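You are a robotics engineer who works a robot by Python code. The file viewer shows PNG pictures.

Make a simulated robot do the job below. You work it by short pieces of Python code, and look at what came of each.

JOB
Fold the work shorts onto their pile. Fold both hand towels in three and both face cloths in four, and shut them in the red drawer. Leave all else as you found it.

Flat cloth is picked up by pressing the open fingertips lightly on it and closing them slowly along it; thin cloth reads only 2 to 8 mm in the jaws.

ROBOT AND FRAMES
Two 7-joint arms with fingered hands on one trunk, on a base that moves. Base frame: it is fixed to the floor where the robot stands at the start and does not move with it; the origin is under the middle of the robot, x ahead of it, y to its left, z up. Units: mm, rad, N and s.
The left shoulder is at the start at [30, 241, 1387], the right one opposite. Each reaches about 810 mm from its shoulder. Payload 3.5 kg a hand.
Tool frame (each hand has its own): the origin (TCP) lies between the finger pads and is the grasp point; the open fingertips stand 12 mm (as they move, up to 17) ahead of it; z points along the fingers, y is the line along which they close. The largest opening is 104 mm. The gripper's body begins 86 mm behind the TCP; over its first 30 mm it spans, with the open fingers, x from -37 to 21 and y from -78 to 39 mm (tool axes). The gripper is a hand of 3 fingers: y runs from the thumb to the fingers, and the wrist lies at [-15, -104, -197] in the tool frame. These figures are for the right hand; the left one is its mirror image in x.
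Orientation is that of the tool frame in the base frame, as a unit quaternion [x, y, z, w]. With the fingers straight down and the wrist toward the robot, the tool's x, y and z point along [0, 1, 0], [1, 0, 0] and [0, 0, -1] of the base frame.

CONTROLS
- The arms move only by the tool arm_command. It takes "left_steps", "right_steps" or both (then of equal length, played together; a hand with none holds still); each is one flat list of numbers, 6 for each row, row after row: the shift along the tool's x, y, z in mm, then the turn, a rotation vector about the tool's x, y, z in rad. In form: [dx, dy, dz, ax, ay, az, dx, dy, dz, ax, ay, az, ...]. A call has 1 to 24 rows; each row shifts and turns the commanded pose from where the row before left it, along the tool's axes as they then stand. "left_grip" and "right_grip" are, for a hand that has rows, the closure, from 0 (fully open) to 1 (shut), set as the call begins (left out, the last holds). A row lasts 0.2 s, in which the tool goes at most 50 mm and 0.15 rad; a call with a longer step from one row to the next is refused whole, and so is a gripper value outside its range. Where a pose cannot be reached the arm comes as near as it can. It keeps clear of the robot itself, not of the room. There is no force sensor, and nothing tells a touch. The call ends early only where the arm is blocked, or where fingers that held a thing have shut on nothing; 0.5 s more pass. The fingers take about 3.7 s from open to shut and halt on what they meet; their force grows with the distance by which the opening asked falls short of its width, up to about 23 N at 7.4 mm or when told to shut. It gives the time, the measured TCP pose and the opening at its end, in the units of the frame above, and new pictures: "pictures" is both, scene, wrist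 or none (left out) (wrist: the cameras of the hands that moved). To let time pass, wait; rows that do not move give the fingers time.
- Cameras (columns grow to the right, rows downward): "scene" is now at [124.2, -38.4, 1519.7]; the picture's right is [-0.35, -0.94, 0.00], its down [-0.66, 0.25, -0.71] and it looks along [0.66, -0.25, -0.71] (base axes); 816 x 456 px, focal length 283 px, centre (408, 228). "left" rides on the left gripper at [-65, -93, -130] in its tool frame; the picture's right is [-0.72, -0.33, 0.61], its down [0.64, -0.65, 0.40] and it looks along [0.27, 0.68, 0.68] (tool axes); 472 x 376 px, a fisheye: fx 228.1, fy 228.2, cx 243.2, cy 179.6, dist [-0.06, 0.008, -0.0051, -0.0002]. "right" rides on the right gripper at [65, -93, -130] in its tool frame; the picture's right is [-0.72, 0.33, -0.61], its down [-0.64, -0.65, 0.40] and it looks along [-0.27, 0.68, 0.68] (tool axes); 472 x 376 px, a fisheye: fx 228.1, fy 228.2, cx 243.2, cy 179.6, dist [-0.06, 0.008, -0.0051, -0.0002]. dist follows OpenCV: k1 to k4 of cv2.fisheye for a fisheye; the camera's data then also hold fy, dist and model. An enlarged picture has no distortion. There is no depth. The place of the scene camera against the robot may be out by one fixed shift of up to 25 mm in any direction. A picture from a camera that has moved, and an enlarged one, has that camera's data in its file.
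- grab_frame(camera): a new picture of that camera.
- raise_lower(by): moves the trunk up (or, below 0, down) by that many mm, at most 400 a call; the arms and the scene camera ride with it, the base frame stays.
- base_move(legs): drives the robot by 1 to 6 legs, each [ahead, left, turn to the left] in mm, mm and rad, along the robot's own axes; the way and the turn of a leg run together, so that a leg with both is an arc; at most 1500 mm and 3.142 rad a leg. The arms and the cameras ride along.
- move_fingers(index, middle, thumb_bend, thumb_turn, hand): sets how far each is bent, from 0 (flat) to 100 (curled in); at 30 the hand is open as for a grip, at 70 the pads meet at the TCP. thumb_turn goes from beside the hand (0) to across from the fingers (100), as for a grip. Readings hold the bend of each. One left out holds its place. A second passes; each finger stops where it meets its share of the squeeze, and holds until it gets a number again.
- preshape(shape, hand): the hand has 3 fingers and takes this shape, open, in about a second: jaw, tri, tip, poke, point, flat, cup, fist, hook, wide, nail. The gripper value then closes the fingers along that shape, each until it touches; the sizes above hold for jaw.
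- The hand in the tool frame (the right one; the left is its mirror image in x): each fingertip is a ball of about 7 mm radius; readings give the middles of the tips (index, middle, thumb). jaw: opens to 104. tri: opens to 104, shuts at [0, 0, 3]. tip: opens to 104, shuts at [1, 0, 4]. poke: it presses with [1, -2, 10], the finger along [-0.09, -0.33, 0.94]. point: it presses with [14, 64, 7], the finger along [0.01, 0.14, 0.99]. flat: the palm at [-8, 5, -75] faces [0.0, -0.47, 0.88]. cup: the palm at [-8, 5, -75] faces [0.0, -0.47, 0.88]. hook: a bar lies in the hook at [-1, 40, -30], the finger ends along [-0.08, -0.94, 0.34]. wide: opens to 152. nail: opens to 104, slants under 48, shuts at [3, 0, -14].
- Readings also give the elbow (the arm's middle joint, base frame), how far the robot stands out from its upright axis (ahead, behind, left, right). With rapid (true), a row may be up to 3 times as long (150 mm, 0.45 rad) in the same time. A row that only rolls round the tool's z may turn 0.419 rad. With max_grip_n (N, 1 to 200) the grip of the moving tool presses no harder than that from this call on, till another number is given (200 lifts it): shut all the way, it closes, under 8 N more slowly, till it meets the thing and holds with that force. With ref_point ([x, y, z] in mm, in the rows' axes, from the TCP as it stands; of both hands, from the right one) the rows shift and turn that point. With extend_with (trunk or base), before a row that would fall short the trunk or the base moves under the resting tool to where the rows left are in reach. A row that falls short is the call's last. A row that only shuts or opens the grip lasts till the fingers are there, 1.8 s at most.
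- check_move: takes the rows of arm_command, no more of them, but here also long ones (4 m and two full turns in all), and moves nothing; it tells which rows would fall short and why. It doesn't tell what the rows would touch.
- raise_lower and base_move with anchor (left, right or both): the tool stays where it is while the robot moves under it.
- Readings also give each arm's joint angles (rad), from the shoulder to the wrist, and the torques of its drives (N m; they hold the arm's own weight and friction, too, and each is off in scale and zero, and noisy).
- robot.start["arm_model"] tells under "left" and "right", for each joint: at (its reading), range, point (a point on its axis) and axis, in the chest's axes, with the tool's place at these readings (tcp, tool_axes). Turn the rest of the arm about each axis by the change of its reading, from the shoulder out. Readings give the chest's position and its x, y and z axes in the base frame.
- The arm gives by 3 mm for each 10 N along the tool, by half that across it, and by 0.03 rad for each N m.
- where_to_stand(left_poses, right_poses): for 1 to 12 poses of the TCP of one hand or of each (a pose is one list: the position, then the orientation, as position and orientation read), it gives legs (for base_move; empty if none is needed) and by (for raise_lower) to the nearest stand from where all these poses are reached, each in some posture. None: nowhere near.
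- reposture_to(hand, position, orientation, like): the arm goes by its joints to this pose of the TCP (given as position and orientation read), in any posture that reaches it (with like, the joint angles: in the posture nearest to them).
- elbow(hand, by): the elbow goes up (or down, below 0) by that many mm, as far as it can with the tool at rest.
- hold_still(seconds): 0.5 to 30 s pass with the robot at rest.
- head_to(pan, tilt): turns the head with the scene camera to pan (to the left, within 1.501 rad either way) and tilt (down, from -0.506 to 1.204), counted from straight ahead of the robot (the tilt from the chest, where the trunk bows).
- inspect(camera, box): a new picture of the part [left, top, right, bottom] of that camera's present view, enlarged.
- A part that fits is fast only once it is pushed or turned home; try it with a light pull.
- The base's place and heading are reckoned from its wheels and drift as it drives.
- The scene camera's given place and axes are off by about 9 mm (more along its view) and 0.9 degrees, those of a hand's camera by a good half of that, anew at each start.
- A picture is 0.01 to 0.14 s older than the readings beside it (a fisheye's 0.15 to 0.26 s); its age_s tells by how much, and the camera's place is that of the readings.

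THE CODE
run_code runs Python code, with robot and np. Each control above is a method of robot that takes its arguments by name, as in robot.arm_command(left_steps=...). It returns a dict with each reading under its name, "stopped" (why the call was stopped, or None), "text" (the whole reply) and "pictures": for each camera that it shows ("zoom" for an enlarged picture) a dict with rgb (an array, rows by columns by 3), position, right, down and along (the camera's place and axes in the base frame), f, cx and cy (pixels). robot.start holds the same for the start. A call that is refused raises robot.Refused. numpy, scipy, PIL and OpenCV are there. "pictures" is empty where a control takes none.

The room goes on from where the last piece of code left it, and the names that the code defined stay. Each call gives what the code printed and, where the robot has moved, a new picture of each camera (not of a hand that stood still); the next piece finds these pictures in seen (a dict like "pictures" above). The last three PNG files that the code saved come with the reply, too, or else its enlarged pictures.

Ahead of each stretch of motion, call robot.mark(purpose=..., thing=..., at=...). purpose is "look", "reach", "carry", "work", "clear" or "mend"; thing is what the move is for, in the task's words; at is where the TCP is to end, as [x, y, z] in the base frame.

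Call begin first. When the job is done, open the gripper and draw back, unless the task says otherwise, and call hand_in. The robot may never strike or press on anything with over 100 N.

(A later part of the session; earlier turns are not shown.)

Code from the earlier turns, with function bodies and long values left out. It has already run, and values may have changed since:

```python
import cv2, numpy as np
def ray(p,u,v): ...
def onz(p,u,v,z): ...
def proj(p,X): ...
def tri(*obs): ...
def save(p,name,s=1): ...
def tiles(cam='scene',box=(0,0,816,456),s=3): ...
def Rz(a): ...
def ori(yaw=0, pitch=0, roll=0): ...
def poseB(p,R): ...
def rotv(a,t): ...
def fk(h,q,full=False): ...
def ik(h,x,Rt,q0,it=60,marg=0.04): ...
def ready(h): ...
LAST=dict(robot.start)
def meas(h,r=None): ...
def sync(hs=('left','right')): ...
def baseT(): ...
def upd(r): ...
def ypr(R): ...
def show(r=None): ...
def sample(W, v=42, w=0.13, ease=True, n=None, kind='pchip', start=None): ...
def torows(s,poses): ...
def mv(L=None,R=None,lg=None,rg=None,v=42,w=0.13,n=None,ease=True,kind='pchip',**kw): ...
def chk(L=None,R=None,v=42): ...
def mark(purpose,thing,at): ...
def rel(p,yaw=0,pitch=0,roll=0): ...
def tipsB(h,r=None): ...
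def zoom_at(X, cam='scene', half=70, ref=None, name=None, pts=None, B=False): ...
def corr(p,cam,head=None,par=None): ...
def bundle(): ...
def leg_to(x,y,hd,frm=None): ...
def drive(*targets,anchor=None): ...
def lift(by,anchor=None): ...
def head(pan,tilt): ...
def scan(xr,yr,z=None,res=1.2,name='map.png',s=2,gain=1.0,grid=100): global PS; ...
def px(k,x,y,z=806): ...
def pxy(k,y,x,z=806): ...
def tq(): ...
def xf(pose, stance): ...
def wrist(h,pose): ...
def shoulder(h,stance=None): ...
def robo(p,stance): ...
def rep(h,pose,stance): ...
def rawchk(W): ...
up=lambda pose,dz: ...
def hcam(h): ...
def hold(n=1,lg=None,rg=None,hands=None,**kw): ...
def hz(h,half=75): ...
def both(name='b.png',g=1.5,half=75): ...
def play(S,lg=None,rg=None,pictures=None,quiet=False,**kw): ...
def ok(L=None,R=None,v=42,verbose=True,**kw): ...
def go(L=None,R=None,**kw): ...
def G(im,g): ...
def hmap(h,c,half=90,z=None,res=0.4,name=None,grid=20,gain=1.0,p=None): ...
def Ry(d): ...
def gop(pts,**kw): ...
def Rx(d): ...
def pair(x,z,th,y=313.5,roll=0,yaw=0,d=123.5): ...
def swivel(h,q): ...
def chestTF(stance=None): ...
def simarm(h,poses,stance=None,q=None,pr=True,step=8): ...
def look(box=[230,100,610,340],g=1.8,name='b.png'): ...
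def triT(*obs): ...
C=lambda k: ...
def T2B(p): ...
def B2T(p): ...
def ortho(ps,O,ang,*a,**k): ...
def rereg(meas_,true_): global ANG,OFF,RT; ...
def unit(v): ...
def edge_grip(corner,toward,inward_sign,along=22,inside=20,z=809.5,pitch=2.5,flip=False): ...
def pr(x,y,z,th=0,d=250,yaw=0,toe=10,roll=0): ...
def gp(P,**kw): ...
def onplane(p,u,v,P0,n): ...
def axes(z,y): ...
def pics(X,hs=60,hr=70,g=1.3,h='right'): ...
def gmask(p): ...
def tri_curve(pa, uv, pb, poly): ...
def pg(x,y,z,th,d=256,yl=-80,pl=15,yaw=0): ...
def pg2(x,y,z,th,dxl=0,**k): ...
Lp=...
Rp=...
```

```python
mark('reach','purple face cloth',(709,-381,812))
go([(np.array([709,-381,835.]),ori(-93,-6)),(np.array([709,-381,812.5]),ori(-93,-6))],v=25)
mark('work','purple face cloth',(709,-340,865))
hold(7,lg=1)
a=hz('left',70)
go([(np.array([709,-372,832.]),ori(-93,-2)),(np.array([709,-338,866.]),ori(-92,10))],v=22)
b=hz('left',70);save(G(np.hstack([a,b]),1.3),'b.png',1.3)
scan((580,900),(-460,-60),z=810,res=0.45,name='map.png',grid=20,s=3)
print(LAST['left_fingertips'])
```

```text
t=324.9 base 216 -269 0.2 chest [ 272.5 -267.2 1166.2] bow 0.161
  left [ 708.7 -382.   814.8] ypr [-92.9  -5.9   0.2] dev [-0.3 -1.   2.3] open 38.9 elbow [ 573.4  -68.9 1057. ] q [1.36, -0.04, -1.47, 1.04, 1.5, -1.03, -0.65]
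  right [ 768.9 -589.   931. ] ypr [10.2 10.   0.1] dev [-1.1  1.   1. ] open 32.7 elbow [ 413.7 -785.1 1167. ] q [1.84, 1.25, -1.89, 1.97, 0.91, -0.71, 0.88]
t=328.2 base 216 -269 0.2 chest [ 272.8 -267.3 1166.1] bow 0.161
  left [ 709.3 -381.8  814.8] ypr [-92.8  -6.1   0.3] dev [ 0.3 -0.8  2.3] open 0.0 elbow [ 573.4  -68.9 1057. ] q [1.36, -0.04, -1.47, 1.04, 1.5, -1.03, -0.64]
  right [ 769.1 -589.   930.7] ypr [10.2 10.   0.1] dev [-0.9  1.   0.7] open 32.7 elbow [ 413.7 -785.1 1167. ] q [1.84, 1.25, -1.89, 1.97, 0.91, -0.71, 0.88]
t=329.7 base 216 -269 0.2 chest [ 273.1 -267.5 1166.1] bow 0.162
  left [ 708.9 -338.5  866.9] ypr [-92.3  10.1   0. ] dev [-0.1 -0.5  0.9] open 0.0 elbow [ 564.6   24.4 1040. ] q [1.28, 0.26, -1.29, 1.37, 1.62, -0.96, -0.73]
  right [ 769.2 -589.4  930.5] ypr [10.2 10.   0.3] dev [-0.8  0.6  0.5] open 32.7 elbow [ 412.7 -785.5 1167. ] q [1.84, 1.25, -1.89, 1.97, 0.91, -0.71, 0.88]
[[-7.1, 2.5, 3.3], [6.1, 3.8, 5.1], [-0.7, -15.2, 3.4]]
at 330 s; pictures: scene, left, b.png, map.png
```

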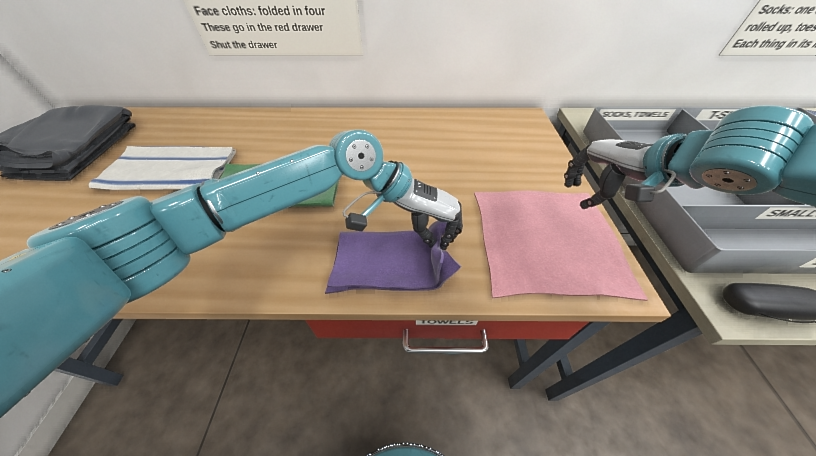

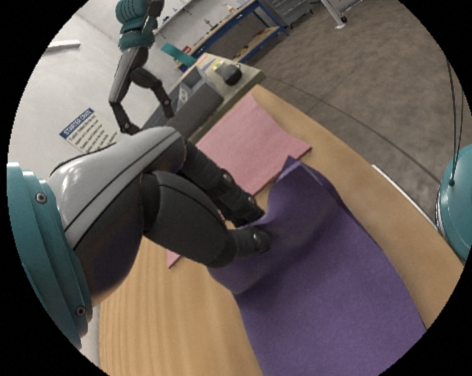

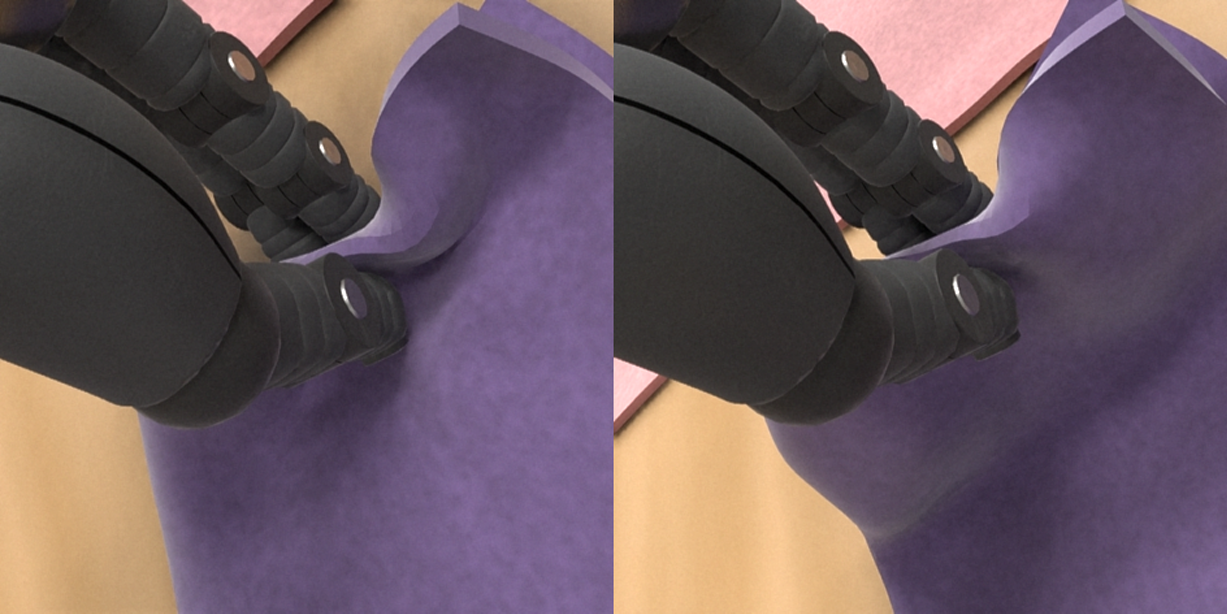

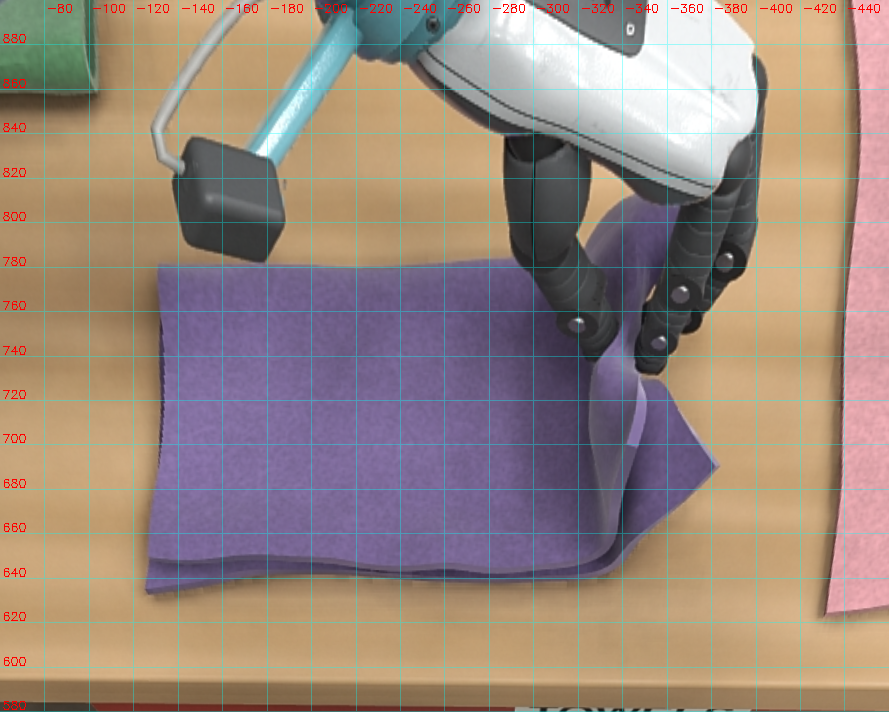

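```python
zr=zoom_at((700,-340,845),'right',55);zs=zoom_at((700,-330,835),'scene',55)
save(G(zr['rgb'],1.3),'r.png',2);save(G(zs['rgb'],1.3),'s.png',1.2)
```

```text
at 330 s; pictures: r.png, s.png
```

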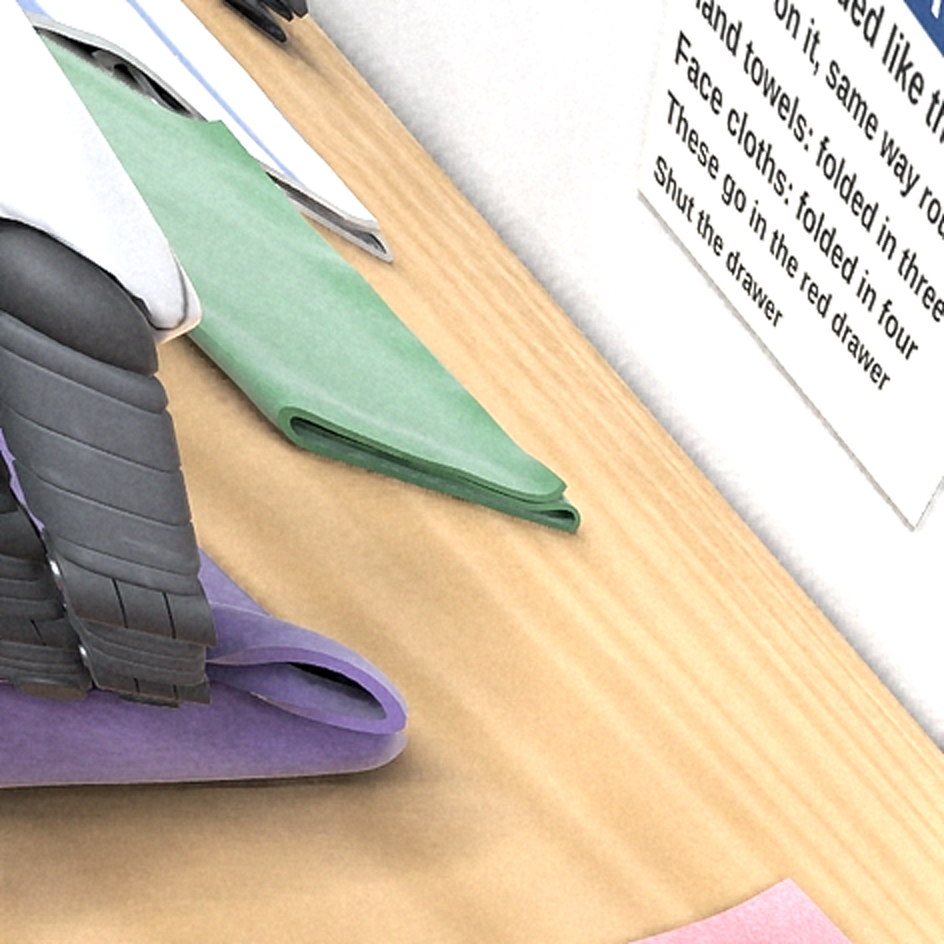

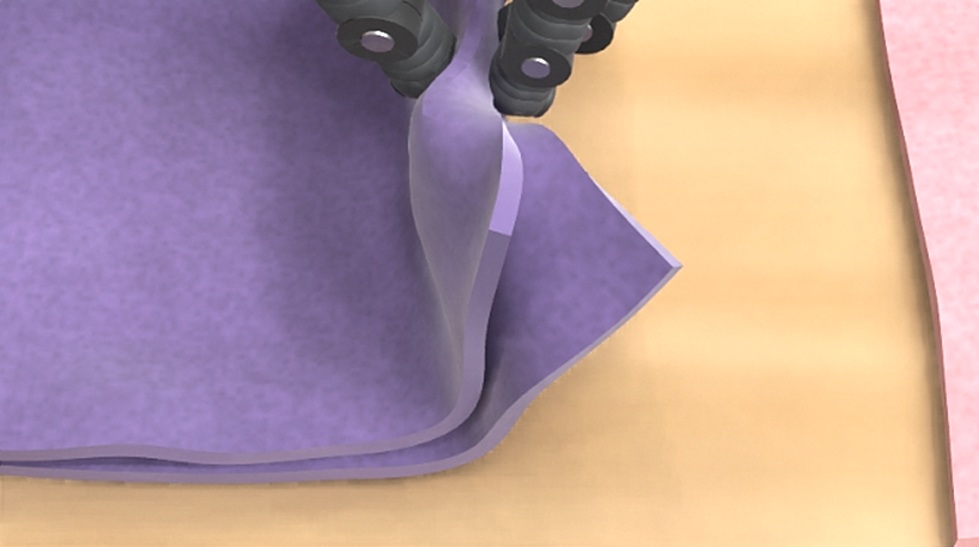

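```python
mark('work','purple face cloth',(709,-190,872))
go([(np.array([709,-295,888.]),ori(-91,28)),(np.array([709,-240,890.]),ori(-90,46)),(np.array([709,-190,872.]),ori(-90,52))],v=24)
b=hz('left',110);save(G(b,1.3),'b.png',1.6)
zs=zoom_at((700,-230,835),'scene',70);save(G(zs['rgb'],1.3),'s.png',1.2)
scan((580,900),(-460,-60),z=815,res=0.45,name='map.png',grid=20,s=3)
```

```text
t=332.0 base 216 -269 0.2 chest [ 273.  -267.4 1166. ] bow 0.162
  left [ 708.5 -190.1  872.1] ypr [-90.1  52.    0.2] dev [-0.5 -0.1  0.1] open 0.0 elbow [460.  115.4 954. ] q [0.76, 0.56, -0.72, 1.27, 2.36, -1.18, -1.66]
  right [ 769.1 -589.3  930.7] ypr [10.2 10.   0.1] dev [-0.9  0.7  0.7] open 32.7 elbow [ 412.7 -785.5 1167. ] q [1.84, 1.25, -1.89, 1.97, 0.91, -0.71, 0.88]
at 332 s; pictures: scene, left, b.png, s.png, map.png
```

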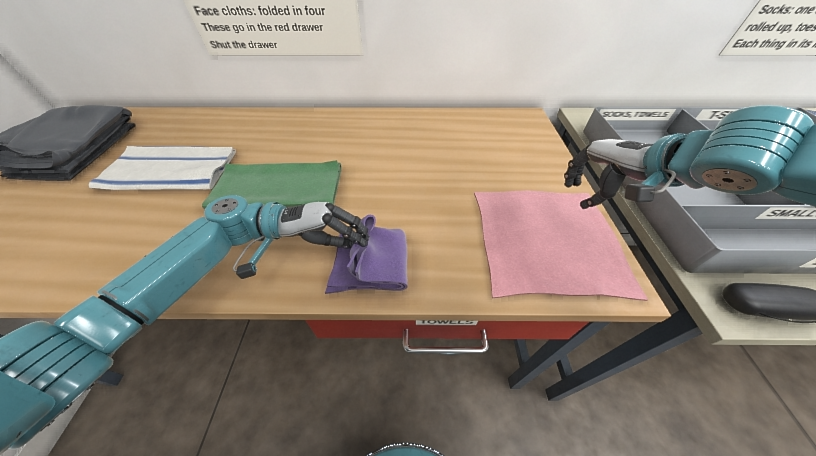

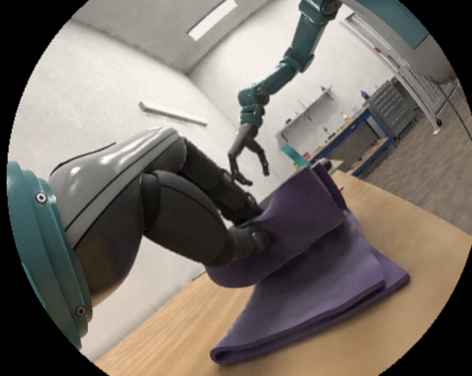

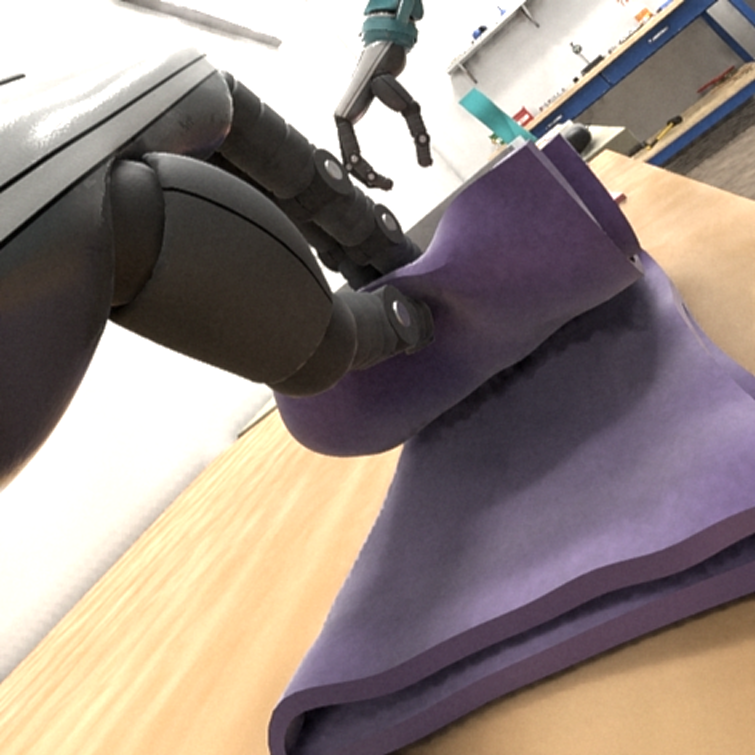

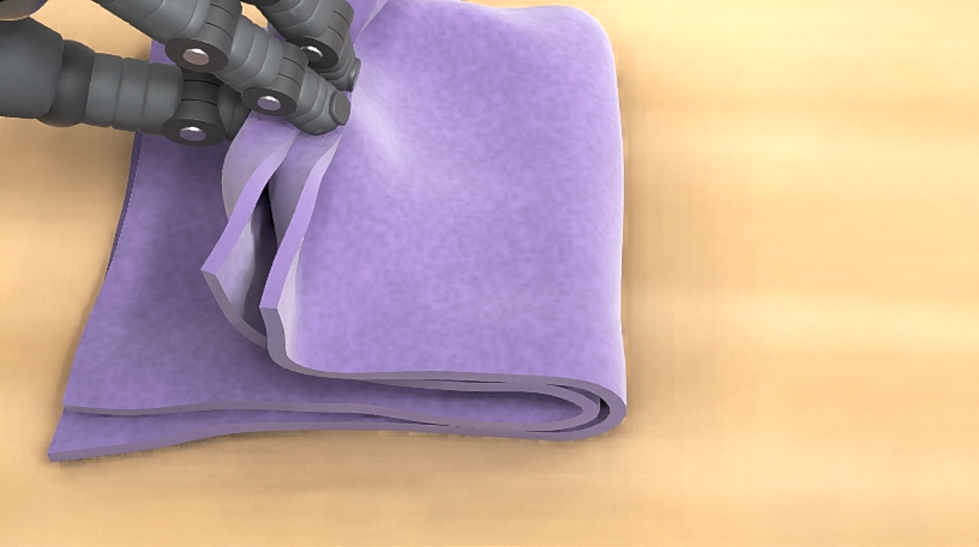

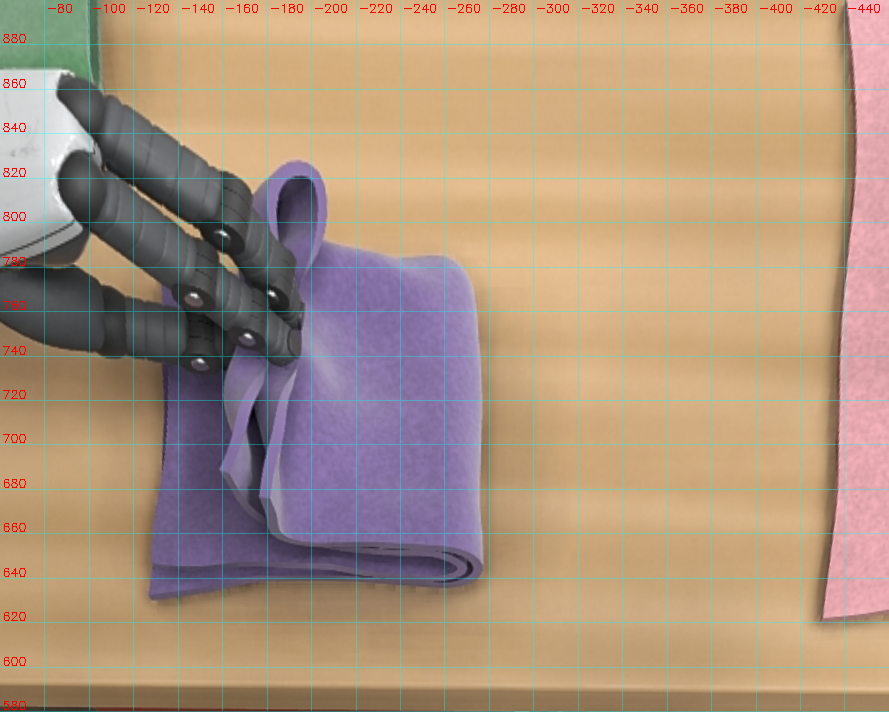

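```python
mark('work','purple face cloth',(709,-148,836))
go([(np.array([708,-165,852.]),ori(-90,53)),(np.array([707,-149,836.]),ori(-90,53))],v=18)
b=hz('left',110);save(G(b,1.3),'b.png',1.6)
zs=zoom_at((700,-200,825),'scene',65);save(G(zs['rgb'],1.3),'s.png',1.2)
scan((580,900),(-360,-60),z=818,res=0.45,name='map.png',grid=20,s=3)
```

```text
t=333.5 base 216 -269 0.2 chest [ 273.  -267.4 1166. ] bow 0.162
  left [ 707.1 -148.9  836.3] ypr [-90.3  53.2   0.2] dev [0.1 0.1 0.3] open 0.0 elbow [457.6 113.4 950. ] q [0.74, 0.54, -0.68, 1.07, 2.39, -1.35, -1.79]
  right [ 769.1 -589.2  930.6] ypr [10.2 10.   0.1] dev [-0.9  0.8  0.6] open 32.7 elbow [ 412.7 -785.5 1167. ] q [1.84, 1.25, -1.89, 1.97, 0.91, -0.71, 0.88]
at 334 s; pictures: scene, left, b.png, s.png, map.png
```

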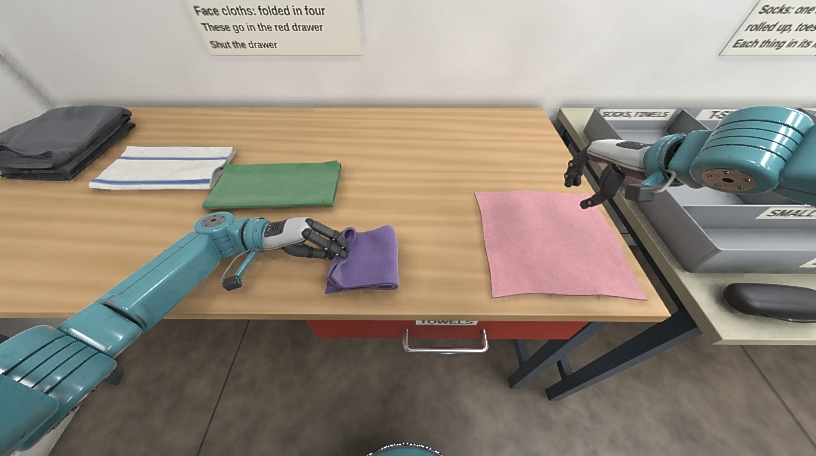

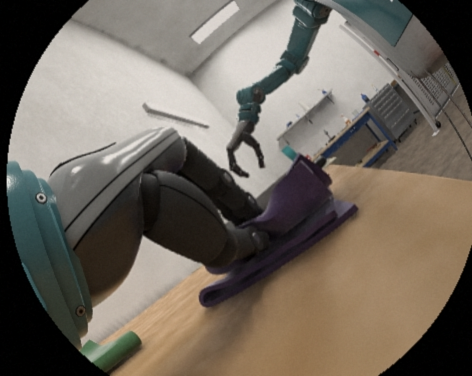

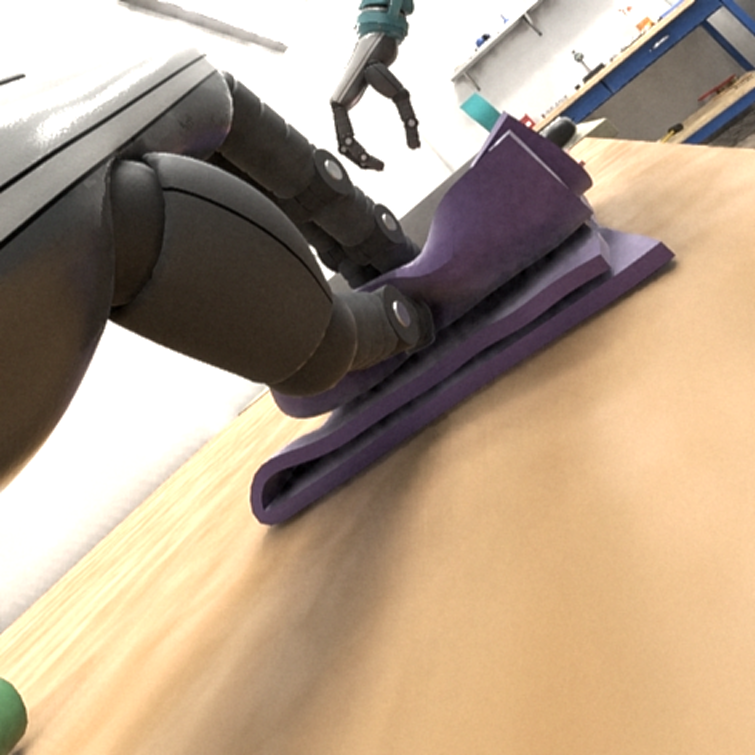

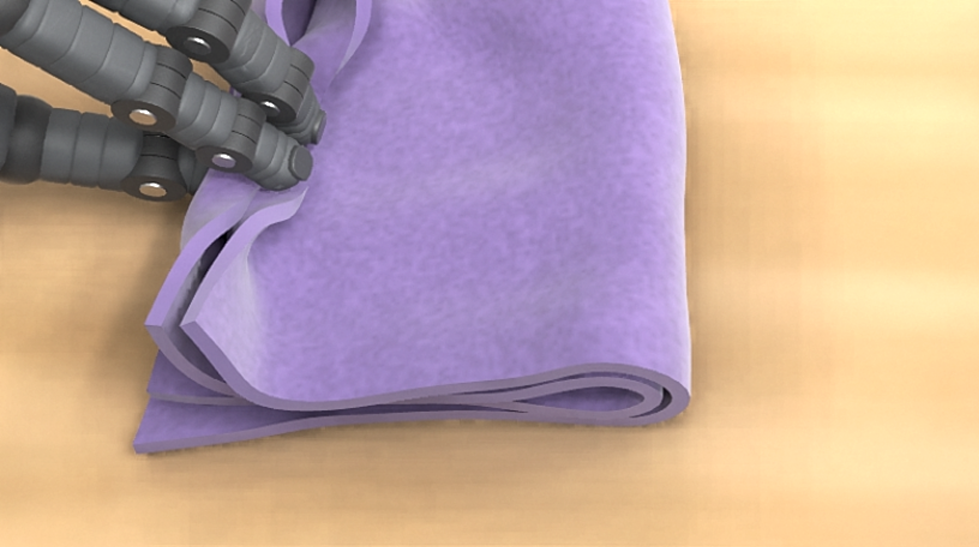

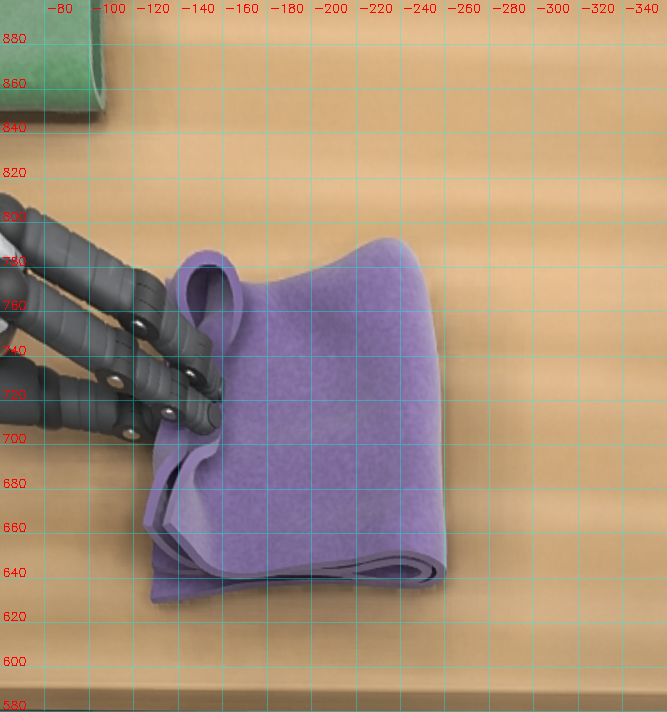

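```python
go([(np.array([707,-163,834.]),ori(-90,54))],v=10)
scan((580,900),(-360,-60),z=818,res=0.45,name='map0.png',grid=20,s=3)
mark('clear','purple face cloth',(707,-95,850))
go([(np.array([707,-163,838.]),ori(-90,54)),(np.array([707,-163,843.]),ori(-90,54))],n=5,lg=0.72,quiet=True)
go([(np.array([707,-130,843.]),ori(-90,54)),(np.array([707,-95,852.]),ori(-90,50))],v=20)
b=hz('left',110);save(G(b,1.3),'b.png',1.6)
scan((580,900),(-360,-60),z=818,res=0.45,name='map.png',grid=20,s=3)
```

```text
t=334.5 base 216 -269 0.2 chest [ 273.  -267.3 1166. ] bow 0.162
  left [ 706.7 -162.6  834.5] ypr [-90.2  53.8   0.1] dev [-0.3  0.4  0.5] open 0.0 elbow [457.4 105.8 946. ] q [0.73, 0.51, -0.68, 1.07, 2.38, -1.33, -1.8]
  right [ 769.1 -589.2  930.6] ypr [10.2 10.   0.1] dev [-0.9  0.8  0.6] open 32.7 elbow [ 412.7 -785.5 1167. ] q [1.84, 1.25, -1.89, 1.97, 0.91, -0.71, 0.88]
t=337.4 base 216 -269 0.2 chest [ 273.2 -267.4 1165.5] bow 0.162
  left [707.  -94.9 852.8] ypr [-90.   50.    0.2] dev [0.  0.1 0.8] open 31.0 elbow [450.9 144.1 968. ] q [0.76, 0.66, -0.66, 1.1, 2.41, -1.4, -1.75]
  right [ 769.1 -589.3  930.5] ypr [10.2 10.   0.1] dev [-0.9  0.7  0.5] open 32.7 elbow [ 413.1 -786.4 1166. ] q [1.84, 1.25, -1.89, 1.97, 0.91, -0.71, 0.87]
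at 337 s; pictures: scene, left, map0.png, b.png, map.png
```

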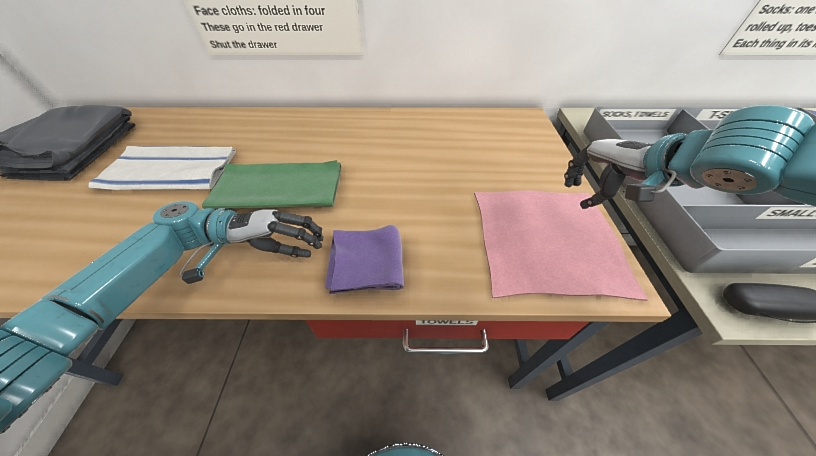

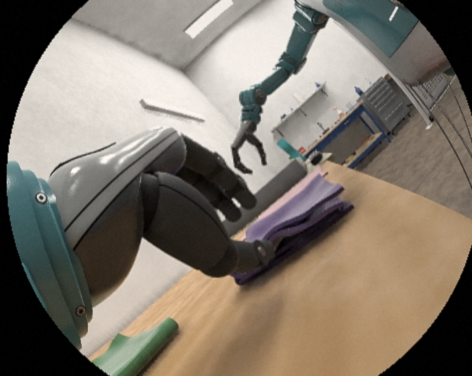

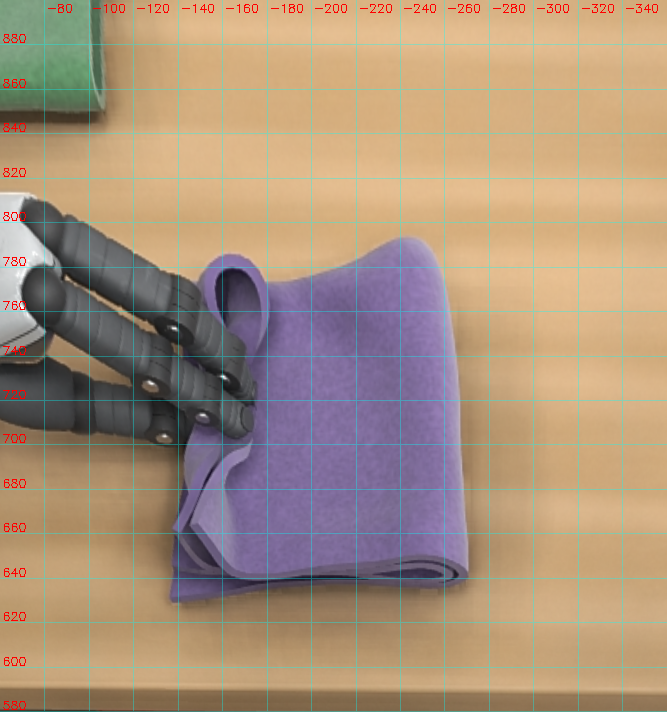

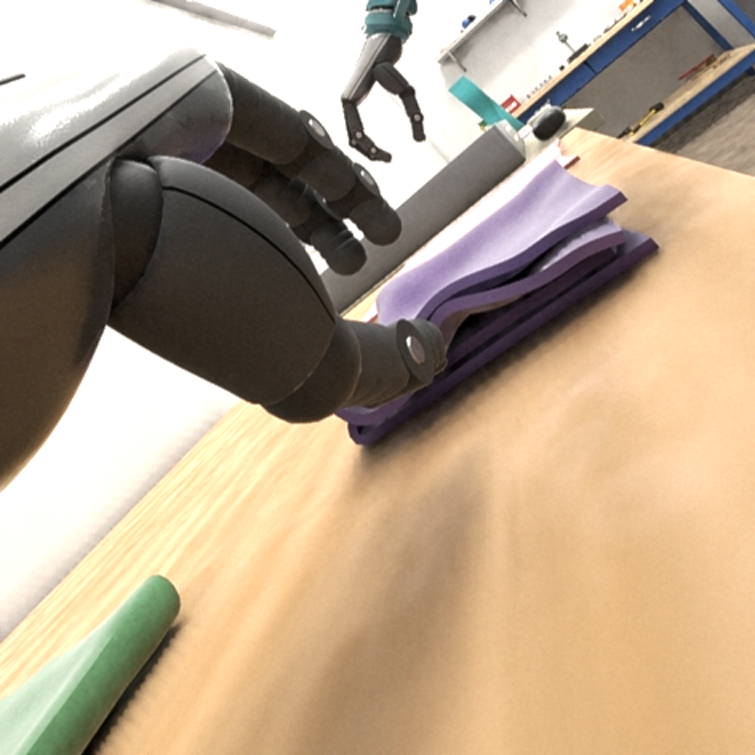

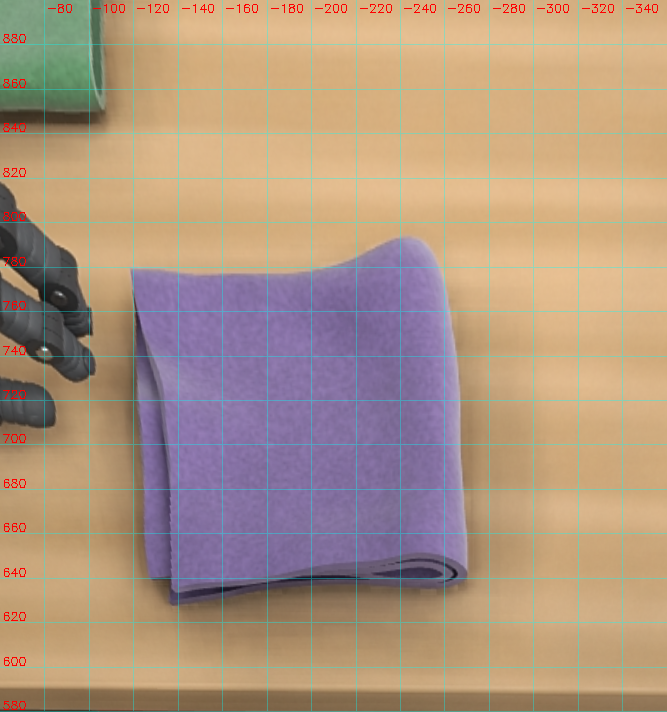

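```python
ST=(215,-582,0)
pl_=(np.array([893,-464,885.]),Ry(-2)@ori(-10));pr2=(np.array([893,-710,885.]),Ry(-2)@ori(10))
mark('reach','pink face cloth',pl_[0])
go([(np.array([760,-105,895.]),ori(-62,32)),xf(pl_,ST)],[(np.array([825,-505,915.]),ori(10,4)),xf(pr2,ST)],lg=0.64,rg=0.64)
drive(ST)
scan((560,1000),(-800,-380),res=0.6,name='map.png',grid=20)
a=hmap('left',(905,-464),90,gain=1.1);b=hmap('right',(905,-710),90,gain=1.1)
save(np.hstack([a,b]),'h.png')
```

```text
t=340.6 base 216 -269 0.2 chest [ 272.7 -267.3 1166.8] bow 0.161
  left [ 893.3 -148.7  885.2] ypr [-9.6 -2.  -0.5] dev [-0.5 -0.4  0.2] open 37.3 elbow [ 573.8   47.4 1077. ] q [1.4, 0.34, -1.22, 1.13, 0.85, -1.12, 0.62]
  right [ 893.8 -394.   885.6] ypr [10.4 -1.8  0.1] dev [-1.   0.4  0.6] open 36.6 elbow [ 582.9 -592.8 1148. ] q [1.7, 0.38, -1.8, 1.14, 1.22, -0.85, 0.78]
t=343.0 base 211 -577 -0.5 chest [ 269.9 -578.8 1166.8] bow 0.161
  left [ 891.3 -462.9  885.6] ypr [-10.   -1.9  -0.5] dev [0. 0. 0.] open 37.3 elbow [ 572.1 -264.9 1077. ] q [1.4, 0.34, -1.22, 1.13, 0.85, -1.12, 0.62]
  right [ 890.4 -707.4  885.2] ypr [10.2 -1.8  0.1] dev [0. 0. 0.] open 36.6 elbow [ 579.  -904.9 1148. ] q [1.7, 0.37, -1.8, 1.14, 1.22, -0.85, 0.78]
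at 343 s; pictures: scene, right, left, map.png, h.png
```

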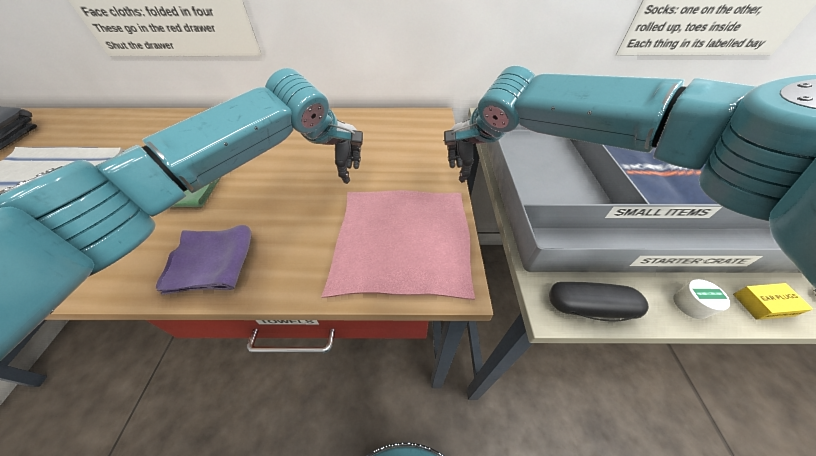

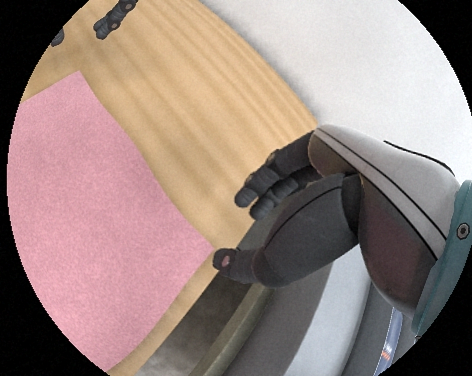

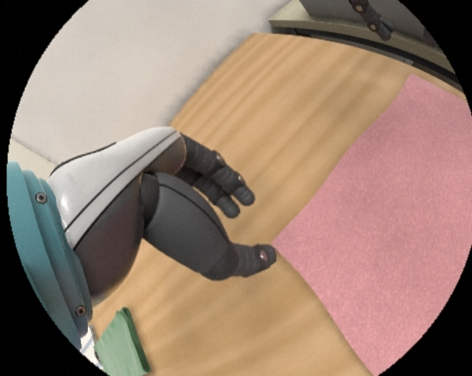

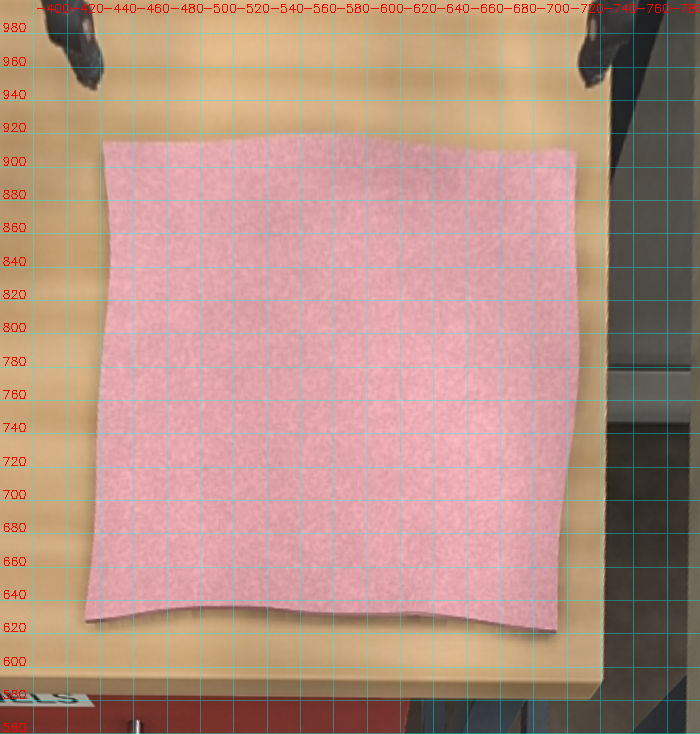

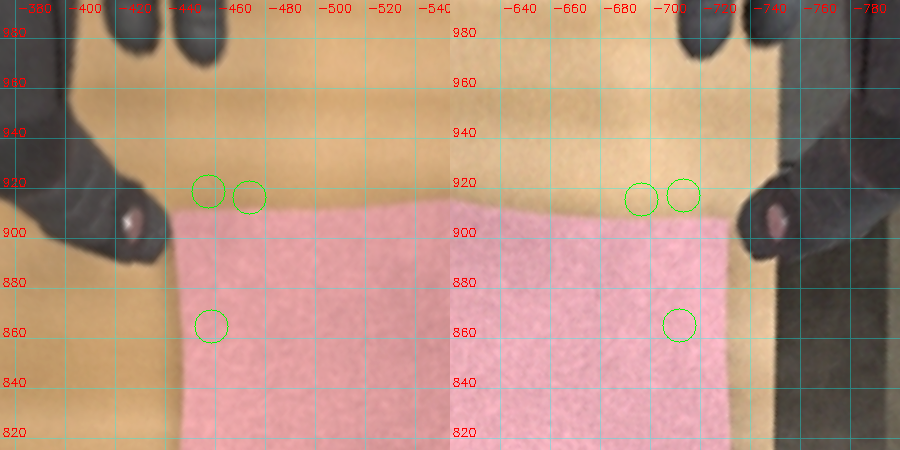

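```python
g=pr(894,-586.5,811,-2,243,-0.7)
mark('reach','pink face cloth',g[0][0])
gp([pr(893.5,-586.5,845,-2,243,-0.7),g],v=30,quiet=True)
mark('work','pink face cloth',(800,-460,892))
hold(7,lg=1,rg=1)
gp([pr(886,-586,835,2,243,-0.7),pr(852,-585,874,16,244,-0.7),pr(800,-583,890,33,244,-0.8)],v=26)
both('b.png',1.1,110)
scan((560,1000),(-800,-380),res=0.6,name='map.png',grid=20)
print(LAST['left_fingertips'],LAST['right_fingertips'])
```

```text
t=347.5 base 211 -578 -0.5 chest [ 269.1 -579.  1166.9] bow 0.160
  left [ 895.4 -465.6  813.8] ypr [-10.5  -1.8  -0.4] dev [-0.1 -0.6  2.8] open 0.0 elbow [ 565.7 -286.8 1047. ] q [1.3, 0.26, -1.23, 0.96, 0.8, -0.96, 0.57]
  right [ 892.1 -707.8  812.8] ypr [ 9.3 -1.8  0.3] dev [-0.4  0.2  1.8] open 0.0 elbow [ 578.  -885.9 1104. ] q [1.55, 0.31, -1.81, 0.99, 1.14, -0.74, 0.79]
t=349.4 base 211 -578 -0.5 chest [ 269.7 -578.9 1167.6] bow 0.160
  left [ 801.8 -461.   890.6] ypr [-12.5  32.5   6.3] dev [ 0.1 -0.   0.6] open 0.0 elbow [ 488.1 -174.4 1004. ] q [1.01, 0.67, -1.27, 1.97, -0.16, -1.13, 1.24]
  right [ 798.2 -705.2  890.5] ypr [10.8 32.5 -6.5] dev [-0.1 -0.2  0.5] open 0.0 elbow [ 530.8 -987.3 1096. ] q [1.49, 0.67, -1.85, 1.98, -0.09, -1.21, 1.68]
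[[-7.3, 4.0, 5.4], [11.6, 3.0, 4.0], [-1.0, -10.5, 2.7]] [[6.4, 3.5, 3.7], [-12.1, 4.6, 4.6], [-2.2, -4.3, 1.0]]
at 349 s; pictures: scene, right, left, b.png, map.png
```

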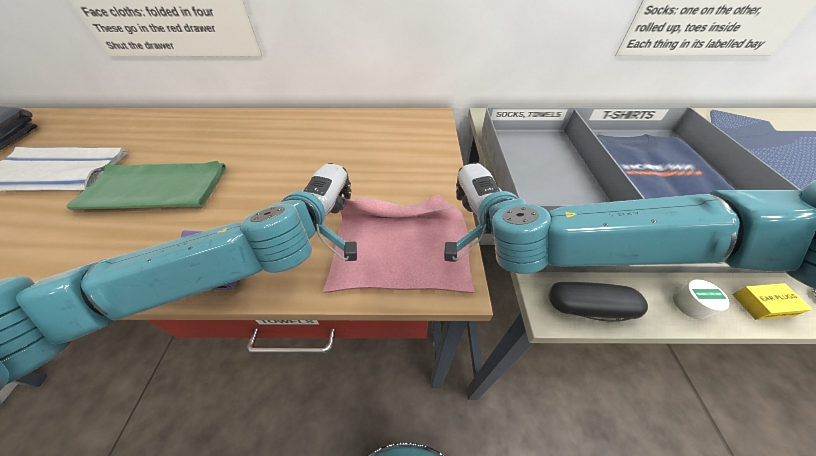

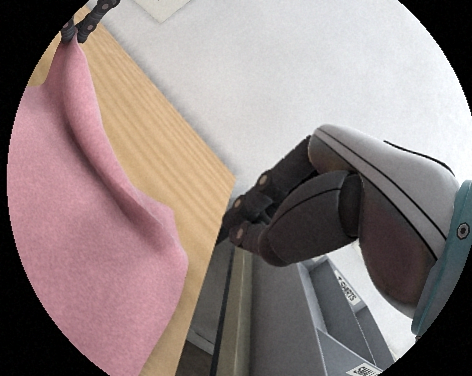

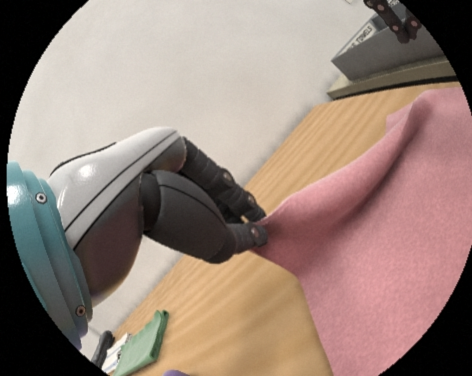

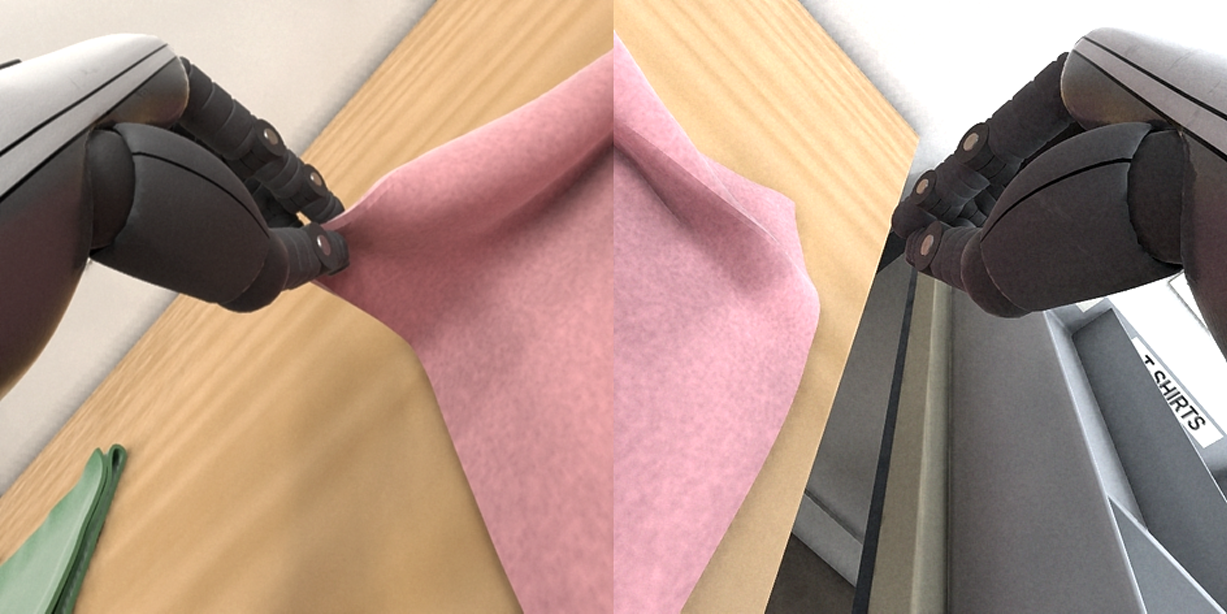

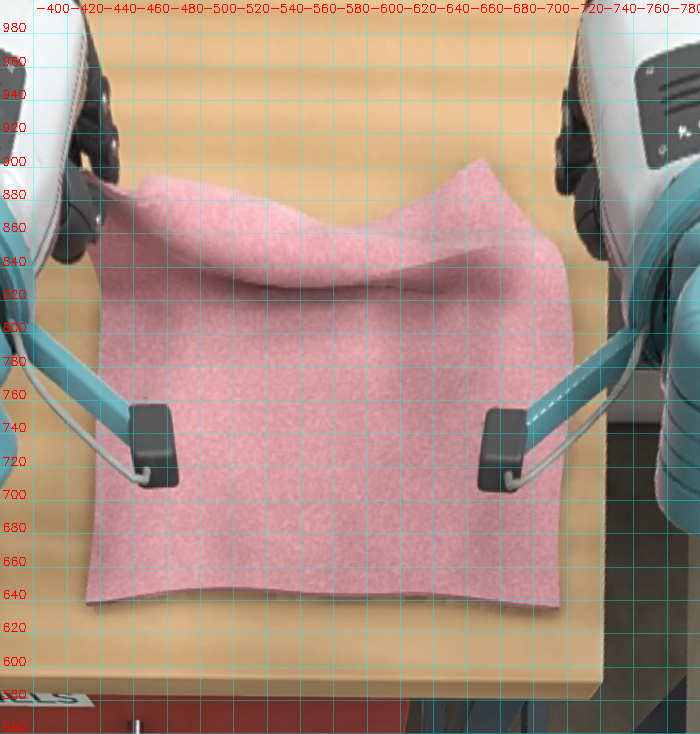

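```python
mark('mend','pink face cloth',(885,-695,870))
go([(np.array([860,-461,868.]),Ry(18)@ori(-10)),(np.array([905,-460,832.]),Ry(5)@ori(-10))],[(np.array([850,-700,888.]),Ry(14)@ori(12)),(np.array([882,-695,872.]),Ry(-2)@ori(14))],rg=0.55,v=28)
scan((560,1000),(-800,-380),res=0.6,name='map.png',grid=20)
b=hmap('right',(890,-690),90,gain=1.0,name='h.png')
both('b.png',1.0,110)
```

```text
t=351.1 base 211 -578 -0.5 chest [ 270.1 -578.8 1166. ] bow 0.162
  left [ 905.  -460.   832.4] ypr [-10.1   4.9   1. ] dev [-0.   0.   0.4] open 0.0 elbow [ 561.7 -265.8 1048. ] q [1.31, 0.34, -1.27, 1.1, 0.68, -0.92, 0.7]
  right [ 882.3 -694.7  873. ] ypr [14.1 -2.1  0.6] dev [0.3 0.3 1. ] open 46.5 elbow [ 580.7 -901.  1152. ] q [1.73, 0.36, -1.89, 1.15, 1.29, -0.77, 0.75]
at 351 s; pictures: scene, right, left, map.png, h.png, b.png
```

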